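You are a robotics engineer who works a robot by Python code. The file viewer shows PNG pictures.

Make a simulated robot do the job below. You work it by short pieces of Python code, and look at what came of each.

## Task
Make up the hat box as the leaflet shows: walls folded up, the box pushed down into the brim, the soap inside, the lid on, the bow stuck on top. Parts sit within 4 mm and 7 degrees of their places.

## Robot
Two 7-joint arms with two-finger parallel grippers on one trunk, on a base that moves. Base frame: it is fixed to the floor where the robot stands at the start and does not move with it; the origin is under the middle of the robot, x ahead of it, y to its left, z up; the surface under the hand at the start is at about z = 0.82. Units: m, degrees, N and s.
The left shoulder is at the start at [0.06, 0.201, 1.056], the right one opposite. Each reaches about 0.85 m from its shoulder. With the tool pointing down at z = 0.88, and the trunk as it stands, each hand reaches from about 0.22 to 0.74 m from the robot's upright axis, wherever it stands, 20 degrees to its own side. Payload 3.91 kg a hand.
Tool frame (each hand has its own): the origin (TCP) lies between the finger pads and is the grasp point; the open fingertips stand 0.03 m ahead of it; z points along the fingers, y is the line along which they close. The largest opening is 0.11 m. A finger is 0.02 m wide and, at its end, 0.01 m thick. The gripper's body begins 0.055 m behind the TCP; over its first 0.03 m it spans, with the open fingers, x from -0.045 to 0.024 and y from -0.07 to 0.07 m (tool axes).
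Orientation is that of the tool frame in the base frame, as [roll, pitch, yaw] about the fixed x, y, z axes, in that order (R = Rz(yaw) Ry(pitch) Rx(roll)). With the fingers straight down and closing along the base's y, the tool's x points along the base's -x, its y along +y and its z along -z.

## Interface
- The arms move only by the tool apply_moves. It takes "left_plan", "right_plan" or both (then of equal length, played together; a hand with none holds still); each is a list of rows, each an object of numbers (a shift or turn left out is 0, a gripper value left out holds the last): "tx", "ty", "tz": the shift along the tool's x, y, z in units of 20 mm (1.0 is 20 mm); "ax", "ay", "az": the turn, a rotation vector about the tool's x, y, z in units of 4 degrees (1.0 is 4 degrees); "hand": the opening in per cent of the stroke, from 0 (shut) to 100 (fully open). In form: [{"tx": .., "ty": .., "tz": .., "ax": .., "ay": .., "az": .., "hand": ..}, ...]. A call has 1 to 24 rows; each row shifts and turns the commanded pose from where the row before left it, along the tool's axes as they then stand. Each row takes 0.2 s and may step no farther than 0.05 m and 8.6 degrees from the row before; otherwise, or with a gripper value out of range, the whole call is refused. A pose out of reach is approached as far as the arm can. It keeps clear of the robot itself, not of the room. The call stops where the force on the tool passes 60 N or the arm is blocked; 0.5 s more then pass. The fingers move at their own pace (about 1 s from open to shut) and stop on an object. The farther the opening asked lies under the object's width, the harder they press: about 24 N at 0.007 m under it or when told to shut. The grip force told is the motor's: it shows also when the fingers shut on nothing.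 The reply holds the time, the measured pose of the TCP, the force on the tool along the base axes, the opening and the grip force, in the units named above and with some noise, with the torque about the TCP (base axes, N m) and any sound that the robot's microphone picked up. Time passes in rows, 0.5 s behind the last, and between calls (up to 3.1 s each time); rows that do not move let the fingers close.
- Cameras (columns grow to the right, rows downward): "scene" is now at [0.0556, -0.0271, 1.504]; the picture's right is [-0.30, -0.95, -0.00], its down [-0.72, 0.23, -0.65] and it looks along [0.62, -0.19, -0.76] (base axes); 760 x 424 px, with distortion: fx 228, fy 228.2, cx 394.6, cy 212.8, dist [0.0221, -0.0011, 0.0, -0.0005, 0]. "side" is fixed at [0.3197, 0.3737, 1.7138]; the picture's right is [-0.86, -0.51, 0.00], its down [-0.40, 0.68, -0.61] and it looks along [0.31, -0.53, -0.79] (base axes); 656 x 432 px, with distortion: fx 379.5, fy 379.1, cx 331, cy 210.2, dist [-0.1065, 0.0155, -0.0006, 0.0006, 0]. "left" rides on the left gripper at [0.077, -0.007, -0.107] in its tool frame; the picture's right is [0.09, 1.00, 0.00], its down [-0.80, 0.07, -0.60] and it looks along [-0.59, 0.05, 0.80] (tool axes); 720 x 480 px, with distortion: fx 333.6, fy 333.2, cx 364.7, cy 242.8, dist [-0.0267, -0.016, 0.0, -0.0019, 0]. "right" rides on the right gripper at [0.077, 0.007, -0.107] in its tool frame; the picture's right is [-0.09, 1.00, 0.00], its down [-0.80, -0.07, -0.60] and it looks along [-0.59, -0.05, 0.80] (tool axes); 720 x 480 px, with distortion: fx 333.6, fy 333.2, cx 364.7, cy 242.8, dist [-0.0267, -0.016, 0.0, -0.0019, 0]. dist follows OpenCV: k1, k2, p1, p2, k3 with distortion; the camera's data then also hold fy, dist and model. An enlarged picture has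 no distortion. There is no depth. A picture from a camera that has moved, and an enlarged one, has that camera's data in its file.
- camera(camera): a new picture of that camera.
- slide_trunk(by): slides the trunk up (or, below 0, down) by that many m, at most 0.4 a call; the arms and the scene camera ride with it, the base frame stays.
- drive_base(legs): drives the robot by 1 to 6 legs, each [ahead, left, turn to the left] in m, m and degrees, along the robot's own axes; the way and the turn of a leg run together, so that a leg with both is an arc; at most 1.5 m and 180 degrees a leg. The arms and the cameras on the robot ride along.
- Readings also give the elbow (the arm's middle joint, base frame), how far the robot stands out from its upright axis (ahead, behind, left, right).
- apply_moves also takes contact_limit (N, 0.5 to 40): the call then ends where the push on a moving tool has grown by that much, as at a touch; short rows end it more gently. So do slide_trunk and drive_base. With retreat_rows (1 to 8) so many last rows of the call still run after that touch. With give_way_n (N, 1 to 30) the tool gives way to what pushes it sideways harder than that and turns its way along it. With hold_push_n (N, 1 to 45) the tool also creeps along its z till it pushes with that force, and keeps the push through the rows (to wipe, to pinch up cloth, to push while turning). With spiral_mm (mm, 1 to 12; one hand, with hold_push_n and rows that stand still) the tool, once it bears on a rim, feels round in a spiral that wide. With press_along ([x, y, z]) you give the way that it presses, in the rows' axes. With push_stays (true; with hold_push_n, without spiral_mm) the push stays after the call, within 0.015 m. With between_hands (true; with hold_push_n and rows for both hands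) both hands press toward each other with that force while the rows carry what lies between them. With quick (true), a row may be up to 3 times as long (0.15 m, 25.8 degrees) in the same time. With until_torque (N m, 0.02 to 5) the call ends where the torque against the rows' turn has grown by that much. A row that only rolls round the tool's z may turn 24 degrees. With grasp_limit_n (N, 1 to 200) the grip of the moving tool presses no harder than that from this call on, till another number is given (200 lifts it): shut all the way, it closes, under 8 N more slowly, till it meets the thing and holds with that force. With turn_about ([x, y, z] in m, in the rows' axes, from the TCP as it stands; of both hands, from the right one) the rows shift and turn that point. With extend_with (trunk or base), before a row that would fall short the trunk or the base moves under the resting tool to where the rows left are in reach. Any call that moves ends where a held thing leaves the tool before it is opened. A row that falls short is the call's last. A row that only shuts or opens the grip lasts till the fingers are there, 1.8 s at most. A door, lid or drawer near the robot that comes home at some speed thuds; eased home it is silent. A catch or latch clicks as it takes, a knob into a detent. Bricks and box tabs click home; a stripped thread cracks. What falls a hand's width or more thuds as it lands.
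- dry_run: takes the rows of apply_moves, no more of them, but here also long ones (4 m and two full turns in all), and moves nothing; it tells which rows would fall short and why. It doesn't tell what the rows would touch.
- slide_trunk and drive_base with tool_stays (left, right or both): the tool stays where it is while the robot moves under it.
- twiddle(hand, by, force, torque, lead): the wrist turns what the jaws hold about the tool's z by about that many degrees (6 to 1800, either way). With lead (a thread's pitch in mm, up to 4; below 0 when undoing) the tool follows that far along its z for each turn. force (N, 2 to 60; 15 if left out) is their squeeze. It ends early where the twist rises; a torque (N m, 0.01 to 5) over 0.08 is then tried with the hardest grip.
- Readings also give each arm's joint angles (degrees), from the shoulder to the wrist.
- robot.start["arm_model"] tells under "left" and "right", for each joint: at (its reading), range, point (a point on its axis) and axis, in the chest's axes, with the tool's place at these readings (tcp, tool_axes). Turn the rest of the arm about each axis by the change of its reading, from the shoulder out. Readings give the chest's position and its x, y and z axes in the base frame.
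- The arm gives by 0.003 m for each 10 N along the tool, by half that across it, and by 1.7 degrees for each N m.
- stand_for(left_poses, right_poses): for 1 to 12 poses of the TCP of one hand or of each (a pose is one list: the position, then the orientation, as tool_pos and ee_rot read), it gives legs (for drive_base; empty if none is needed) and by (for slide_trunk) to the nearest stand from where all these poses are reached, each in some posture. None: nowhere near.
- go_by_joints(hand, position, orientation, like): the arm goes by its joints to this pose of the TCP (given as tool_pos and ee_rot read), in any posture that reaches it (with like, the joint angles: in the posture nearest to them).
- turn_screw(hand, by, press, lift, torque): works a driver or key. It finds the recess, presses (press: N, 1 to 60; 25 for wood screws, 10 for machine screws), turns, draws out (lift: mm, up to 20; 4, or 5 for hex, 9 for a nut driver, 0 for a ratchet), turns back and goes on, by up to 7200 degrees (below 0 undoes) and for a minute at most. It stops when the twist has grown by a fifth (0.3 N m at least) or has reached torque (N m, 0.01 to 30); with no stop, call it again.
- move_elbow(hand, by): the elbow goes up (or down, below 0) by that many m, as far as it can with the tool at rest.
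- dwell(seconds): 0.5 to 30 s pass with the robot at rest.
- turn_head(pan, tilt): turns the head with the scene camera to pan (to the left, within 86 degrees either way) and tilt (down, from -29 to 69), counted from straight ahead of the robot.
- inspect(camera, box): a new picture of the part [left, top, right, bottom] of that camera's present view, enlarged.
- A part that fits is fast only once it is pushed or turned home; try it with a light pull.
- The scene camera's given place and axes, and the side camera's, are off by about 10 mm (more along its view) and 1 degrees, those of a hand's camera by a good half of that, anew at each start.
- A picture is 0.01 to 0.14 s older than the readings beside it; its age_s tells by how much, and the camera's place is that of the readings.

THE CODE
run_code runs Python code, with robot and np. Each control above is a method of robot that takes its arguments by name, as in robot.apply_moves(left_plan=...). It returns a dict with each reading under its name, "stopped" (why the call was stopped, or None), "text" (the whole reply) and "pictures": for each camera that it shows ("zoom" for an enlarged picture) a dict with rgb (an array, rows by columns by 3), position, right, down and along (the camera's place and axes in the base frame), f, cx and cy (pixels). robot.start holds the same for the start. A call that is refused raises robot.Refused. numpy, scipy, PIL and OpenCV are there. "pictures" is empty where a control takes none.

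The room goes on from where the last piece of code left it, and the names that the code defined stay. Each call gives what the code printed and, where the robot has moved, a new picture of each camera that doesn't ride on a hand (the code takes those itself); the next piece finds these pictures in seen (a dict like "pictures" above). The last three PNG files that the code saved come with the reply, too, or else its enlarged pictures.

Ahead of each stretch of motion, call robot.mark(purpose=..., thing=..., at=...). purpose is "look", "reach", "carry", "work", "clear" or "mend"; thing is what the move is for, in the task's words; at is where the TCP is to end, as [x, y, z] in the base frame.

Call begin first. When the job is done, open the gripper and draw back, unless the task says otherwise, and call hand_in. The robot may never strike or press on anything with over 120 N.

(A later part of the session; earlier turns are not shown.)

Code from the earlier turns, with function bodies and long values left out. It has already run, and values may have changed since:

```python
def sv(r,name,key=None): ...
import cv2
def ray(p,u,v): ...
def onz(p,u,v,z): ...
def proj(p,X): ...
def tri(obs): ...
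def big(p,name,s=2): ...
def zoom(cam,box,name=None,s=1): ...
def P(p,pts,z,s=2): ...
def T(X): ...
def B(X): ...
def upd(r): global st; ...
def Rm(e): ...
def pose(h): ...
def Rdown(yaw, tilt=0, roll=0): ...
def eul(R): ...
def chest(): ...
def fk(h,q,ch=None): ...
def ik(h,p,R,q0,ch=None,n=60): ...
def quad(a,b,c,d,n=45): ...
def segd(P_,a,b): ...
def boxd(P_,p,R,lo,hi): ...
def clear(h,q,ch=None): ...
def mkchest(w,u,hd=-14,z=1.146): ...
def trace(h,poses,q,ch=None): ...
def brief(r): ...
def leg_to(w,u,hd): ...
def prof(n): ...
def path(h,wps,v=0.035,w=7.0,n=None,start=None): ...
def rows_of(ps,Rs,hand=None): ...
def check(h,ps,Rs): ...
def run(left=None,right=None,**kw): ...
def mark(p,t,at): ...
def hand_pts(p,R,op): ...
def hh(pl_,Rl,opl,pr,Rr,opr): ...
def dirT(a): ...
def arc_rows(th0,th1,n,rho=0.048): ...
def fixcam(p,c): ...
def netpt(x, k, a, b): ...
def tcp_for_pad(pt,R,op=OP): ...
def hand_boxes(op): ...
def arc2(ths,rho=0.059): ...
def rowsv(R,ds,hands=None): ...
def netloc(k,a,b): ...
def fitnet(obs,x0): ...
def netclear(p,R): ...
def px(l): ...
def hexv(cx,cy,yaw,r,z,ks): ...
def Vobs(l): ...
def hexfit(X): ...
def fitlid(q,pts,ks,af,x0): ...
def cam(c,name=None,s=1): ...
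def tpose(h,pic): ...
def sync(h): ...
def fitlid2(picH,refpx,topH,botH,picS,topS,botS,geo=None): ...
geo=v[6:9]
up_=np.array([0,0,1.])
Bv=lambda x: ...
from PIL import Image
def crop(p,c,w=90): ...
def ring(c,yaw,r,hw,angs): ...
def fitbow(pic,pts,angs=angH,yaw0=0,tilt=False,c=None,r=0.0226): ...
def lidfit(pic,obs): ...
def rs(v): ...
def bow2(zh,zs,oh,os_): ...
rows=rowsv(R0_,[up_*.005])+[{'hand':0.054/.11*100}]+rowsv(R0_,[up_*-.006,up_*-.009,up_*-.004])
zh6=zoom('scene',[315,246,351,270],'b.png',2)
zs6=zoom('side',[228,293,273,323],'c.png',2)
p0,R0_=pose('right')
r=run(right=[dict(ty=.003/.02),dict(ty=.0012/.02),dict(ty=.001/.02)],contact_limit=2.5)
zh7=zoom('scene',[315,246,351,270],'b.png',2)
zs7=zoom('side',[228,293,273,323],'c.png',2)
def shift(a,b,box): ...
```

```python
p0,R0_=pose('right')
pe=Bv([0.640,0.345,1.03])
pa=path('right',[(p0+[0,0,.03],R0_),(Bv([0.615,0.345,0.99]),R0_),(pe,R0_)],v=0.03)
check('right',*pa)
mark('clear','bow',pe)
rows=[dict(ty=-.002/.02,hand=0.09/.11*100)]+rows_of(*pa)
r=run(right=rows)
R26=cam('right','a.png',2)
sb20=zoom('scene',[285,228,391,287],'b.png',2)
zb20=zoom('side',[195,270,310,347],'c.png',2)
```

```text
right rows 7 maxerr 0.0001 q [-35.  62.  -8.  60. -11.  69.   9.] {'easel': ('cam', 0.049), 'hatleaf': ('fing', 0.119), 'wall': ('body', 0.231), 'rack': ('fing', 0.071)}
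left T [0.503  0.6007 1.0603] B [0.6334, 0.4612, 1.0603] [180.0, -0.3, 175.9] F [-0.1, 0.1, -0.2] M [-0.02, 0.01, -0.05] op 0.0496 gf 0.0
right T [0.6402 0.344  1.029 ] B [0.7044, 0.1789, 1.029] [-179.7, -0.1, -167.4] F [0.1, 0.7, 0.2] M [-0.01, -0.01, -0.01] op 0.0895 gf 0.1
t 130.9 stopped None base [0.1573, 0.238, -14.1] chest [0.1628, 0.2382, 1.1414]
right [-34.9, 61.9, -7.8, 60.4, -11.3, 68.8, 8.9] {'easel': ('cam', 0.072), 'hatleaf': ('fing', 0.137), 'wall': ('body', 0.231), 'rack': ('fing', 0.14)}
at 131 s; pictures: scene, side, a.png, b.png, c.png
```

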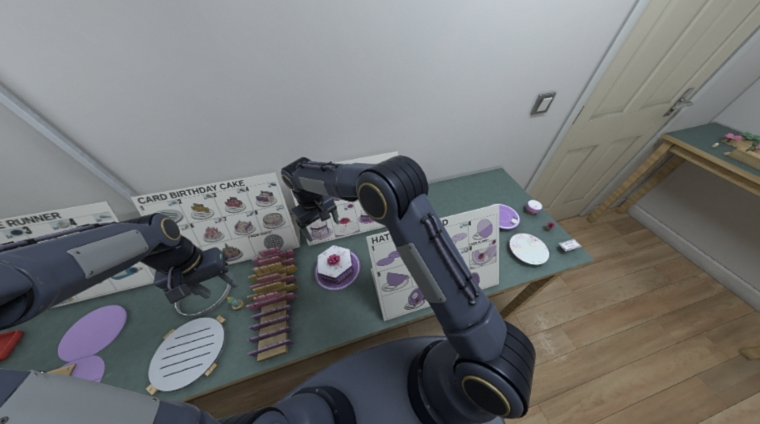

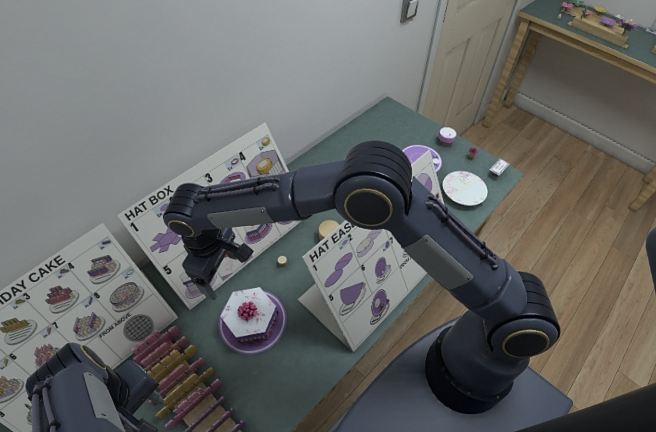

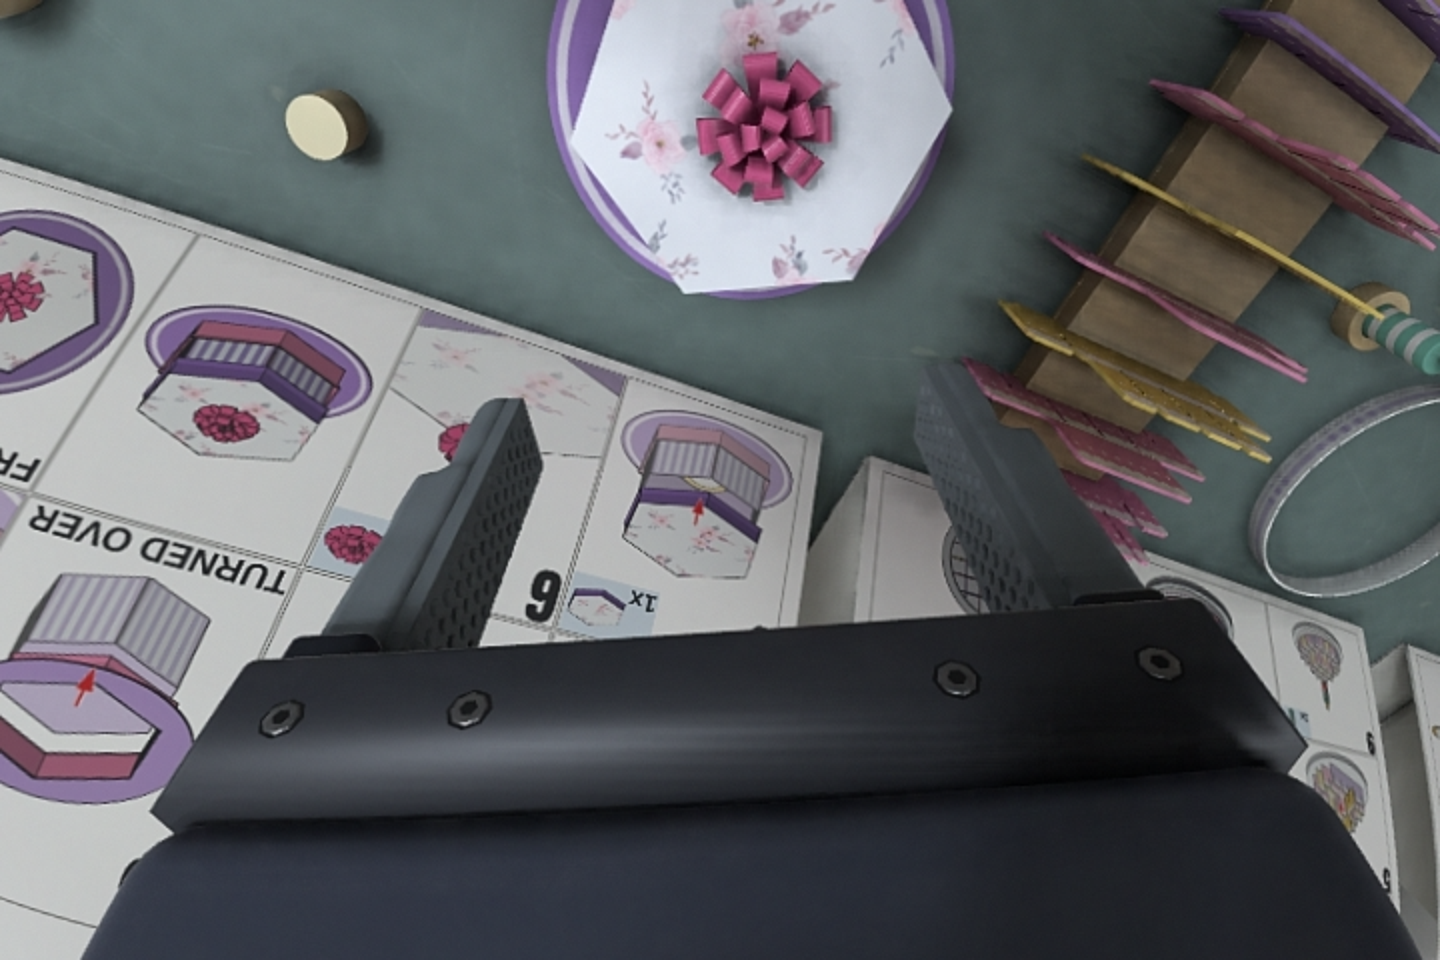

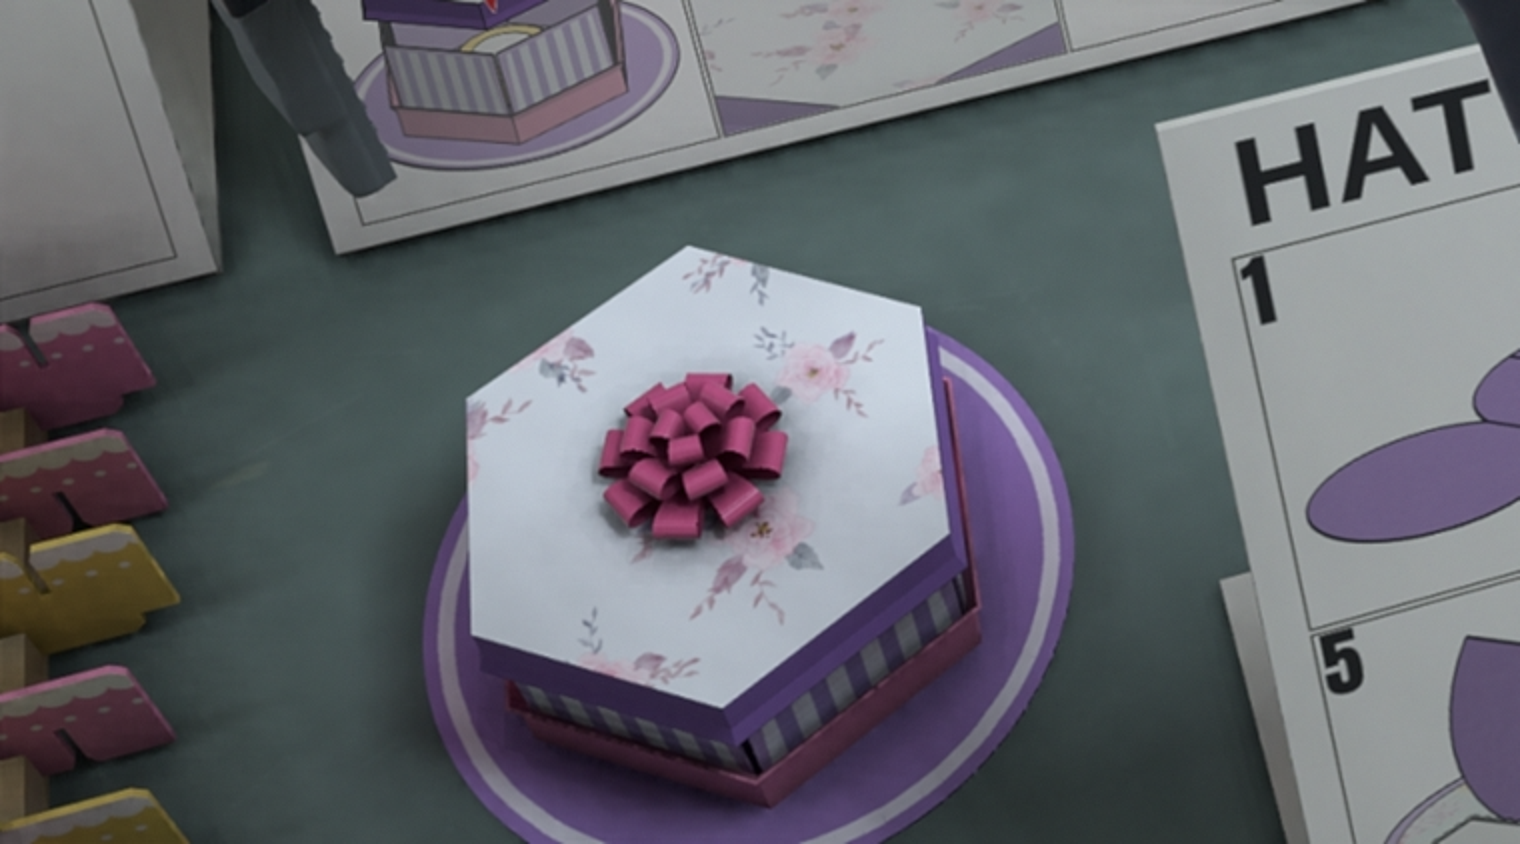

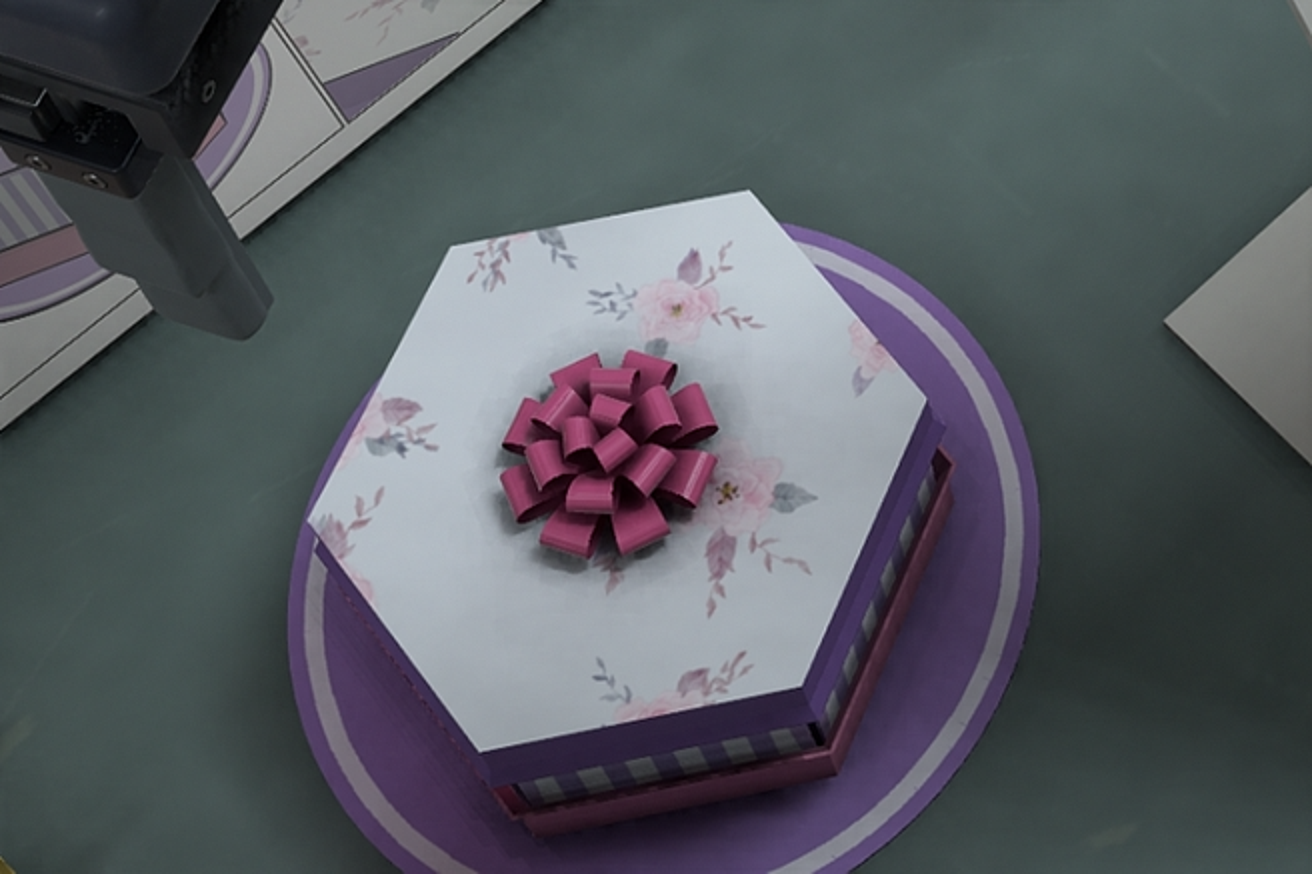

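```python
vl2,Rn=fitlid2(sb20,{3:(504,708),4:(979,610),6:(1221,580)},{5:(466,399),0:(472,635),1:(724,708),2:(950,533),3:(920,307),4:(688,245)},{0:(482,672),1:(735,745),2:(968,566),3:(938,335)},zb20,{0:(481,752),1:(804,687),2:(927,400),3:(750,190),4:(450,246),5:(307,520)},{0:(492,788),1:(817,721),2:(945,425)},geo)
vb=bow2(sb20,zb20,{161.8:[(698,539),(652,538)],206.8:[(764,498),(727,528)],251.8:[(788,435),(781,475)],341.8:[(688,374),(732,374)],71.8:[(598,470),(605,433)]},{206.8:[(717,459),(693,509)],161.8:[(669,533),(620,556)],116.8:[(587,559),(539,542)],71.8:[(518,522),(500,477)],251.8:[(700,384),(719,428)]})
print('bow-lid mm',(T(vb[:3])-T(vl2[:3]))*1000,' lid-band mm',(T(vl2[:3])[0,:2]-[0.5953,0.3408])*1000)
z1=zoom('right',[55,130,205,245],'a.png',2)
z2=zoom('scene',[305,235,372,295],'b.png',2)
im=Image.new('RGB',(1312,432));im.paste(Image.fromarray(robot.start['pictures']['side']['rgb']),(0,0));im.paste(Image.fromarray(cam('side')['rgb']),(656,0));im.save('c.png')
```

```text
top [[0.595  0.3406 0.8796]] mouth [[0.595  0.3407 0.8649]] rpy [ 0.1622 -0.3355 86.8713] af [0.114  0.1179] h 0.014697775663772101 res 1.5100927404677122 0.581839961982343
bow [[0.5945 0.3423 0.8876]] [0.3634 0.0224] 0.48352776966784733
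bow-lid mm [[-0.4903  1.7394  7.991 ]]  lid-band mm [-0.2807 -0.196 ]
at 131 s; pictures: a.png, b.png, c.png
```

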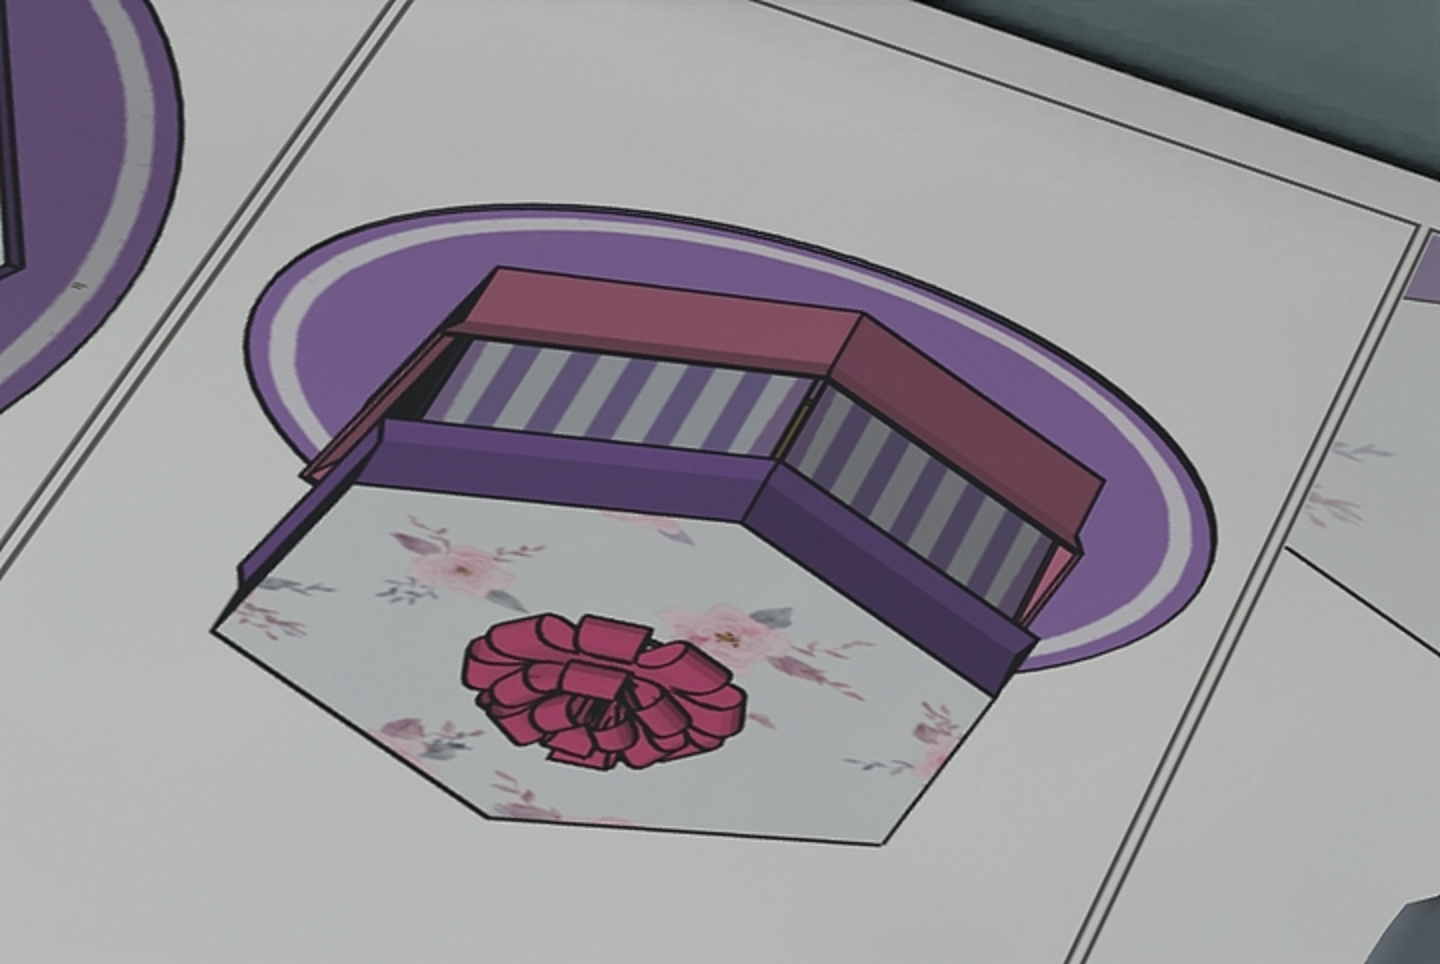

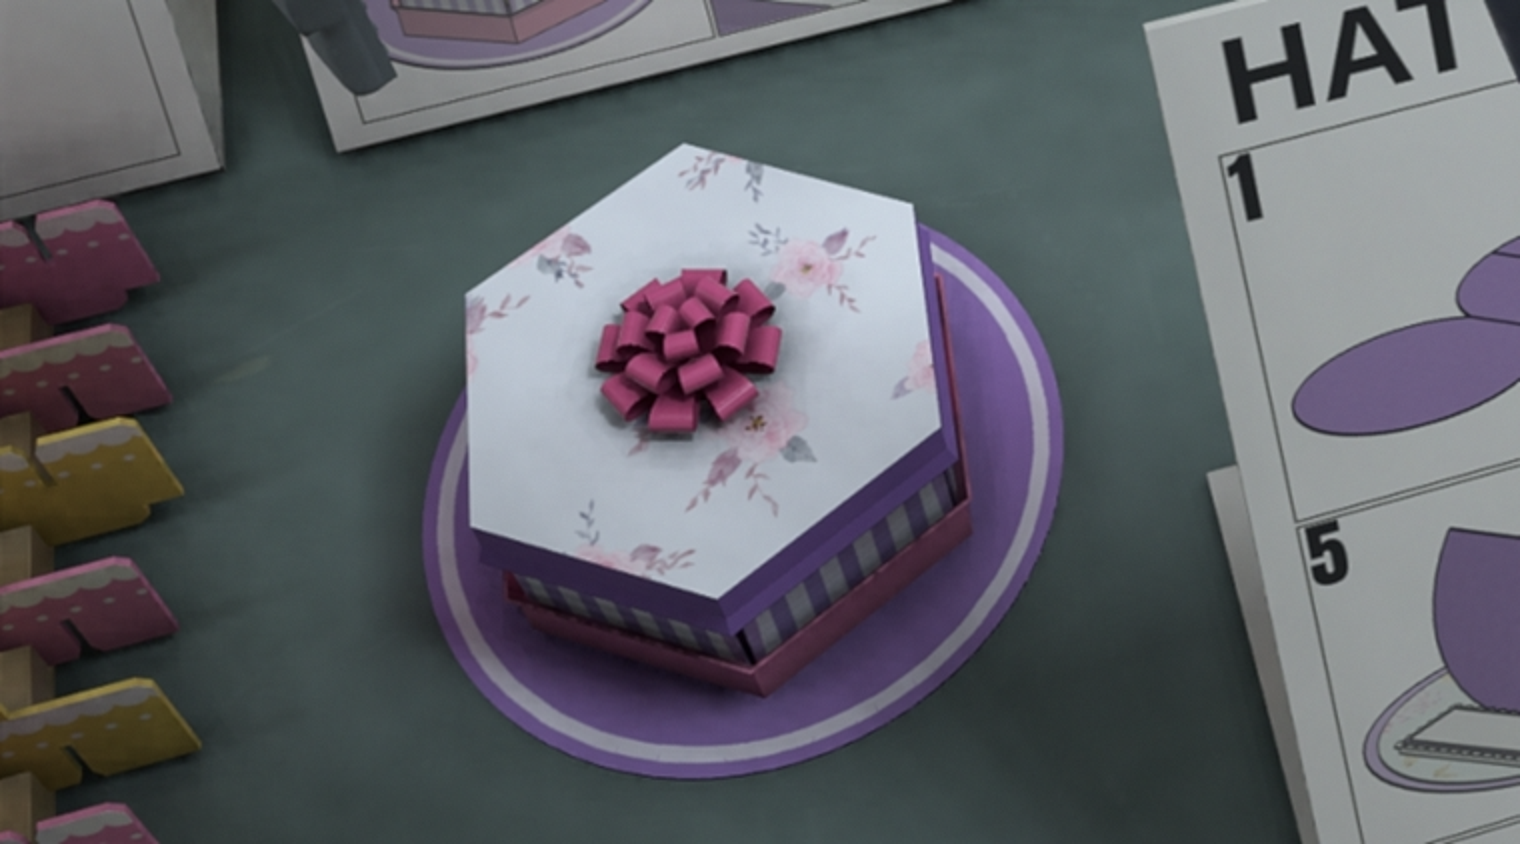

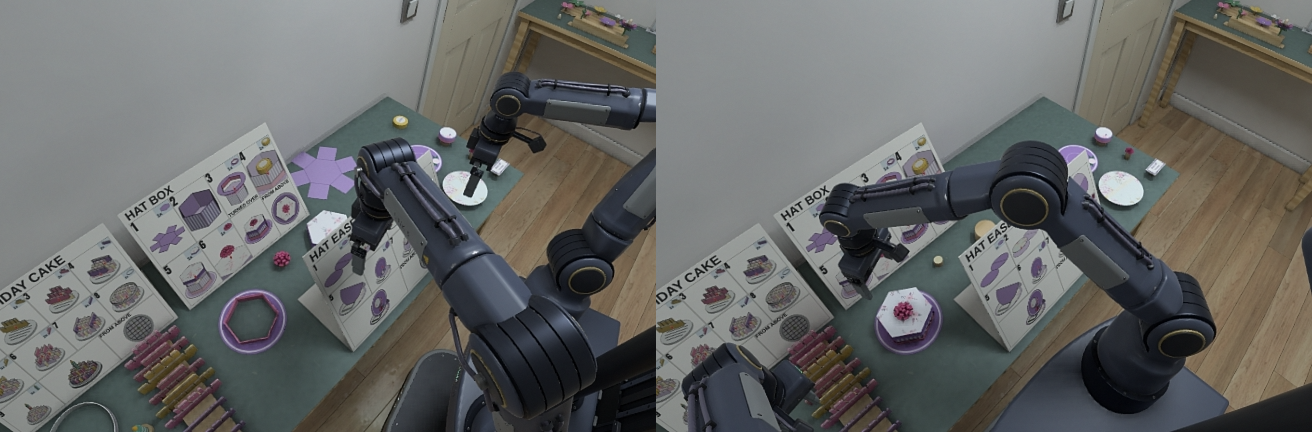

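Request:
hand_in()

```text
Handed in.
```

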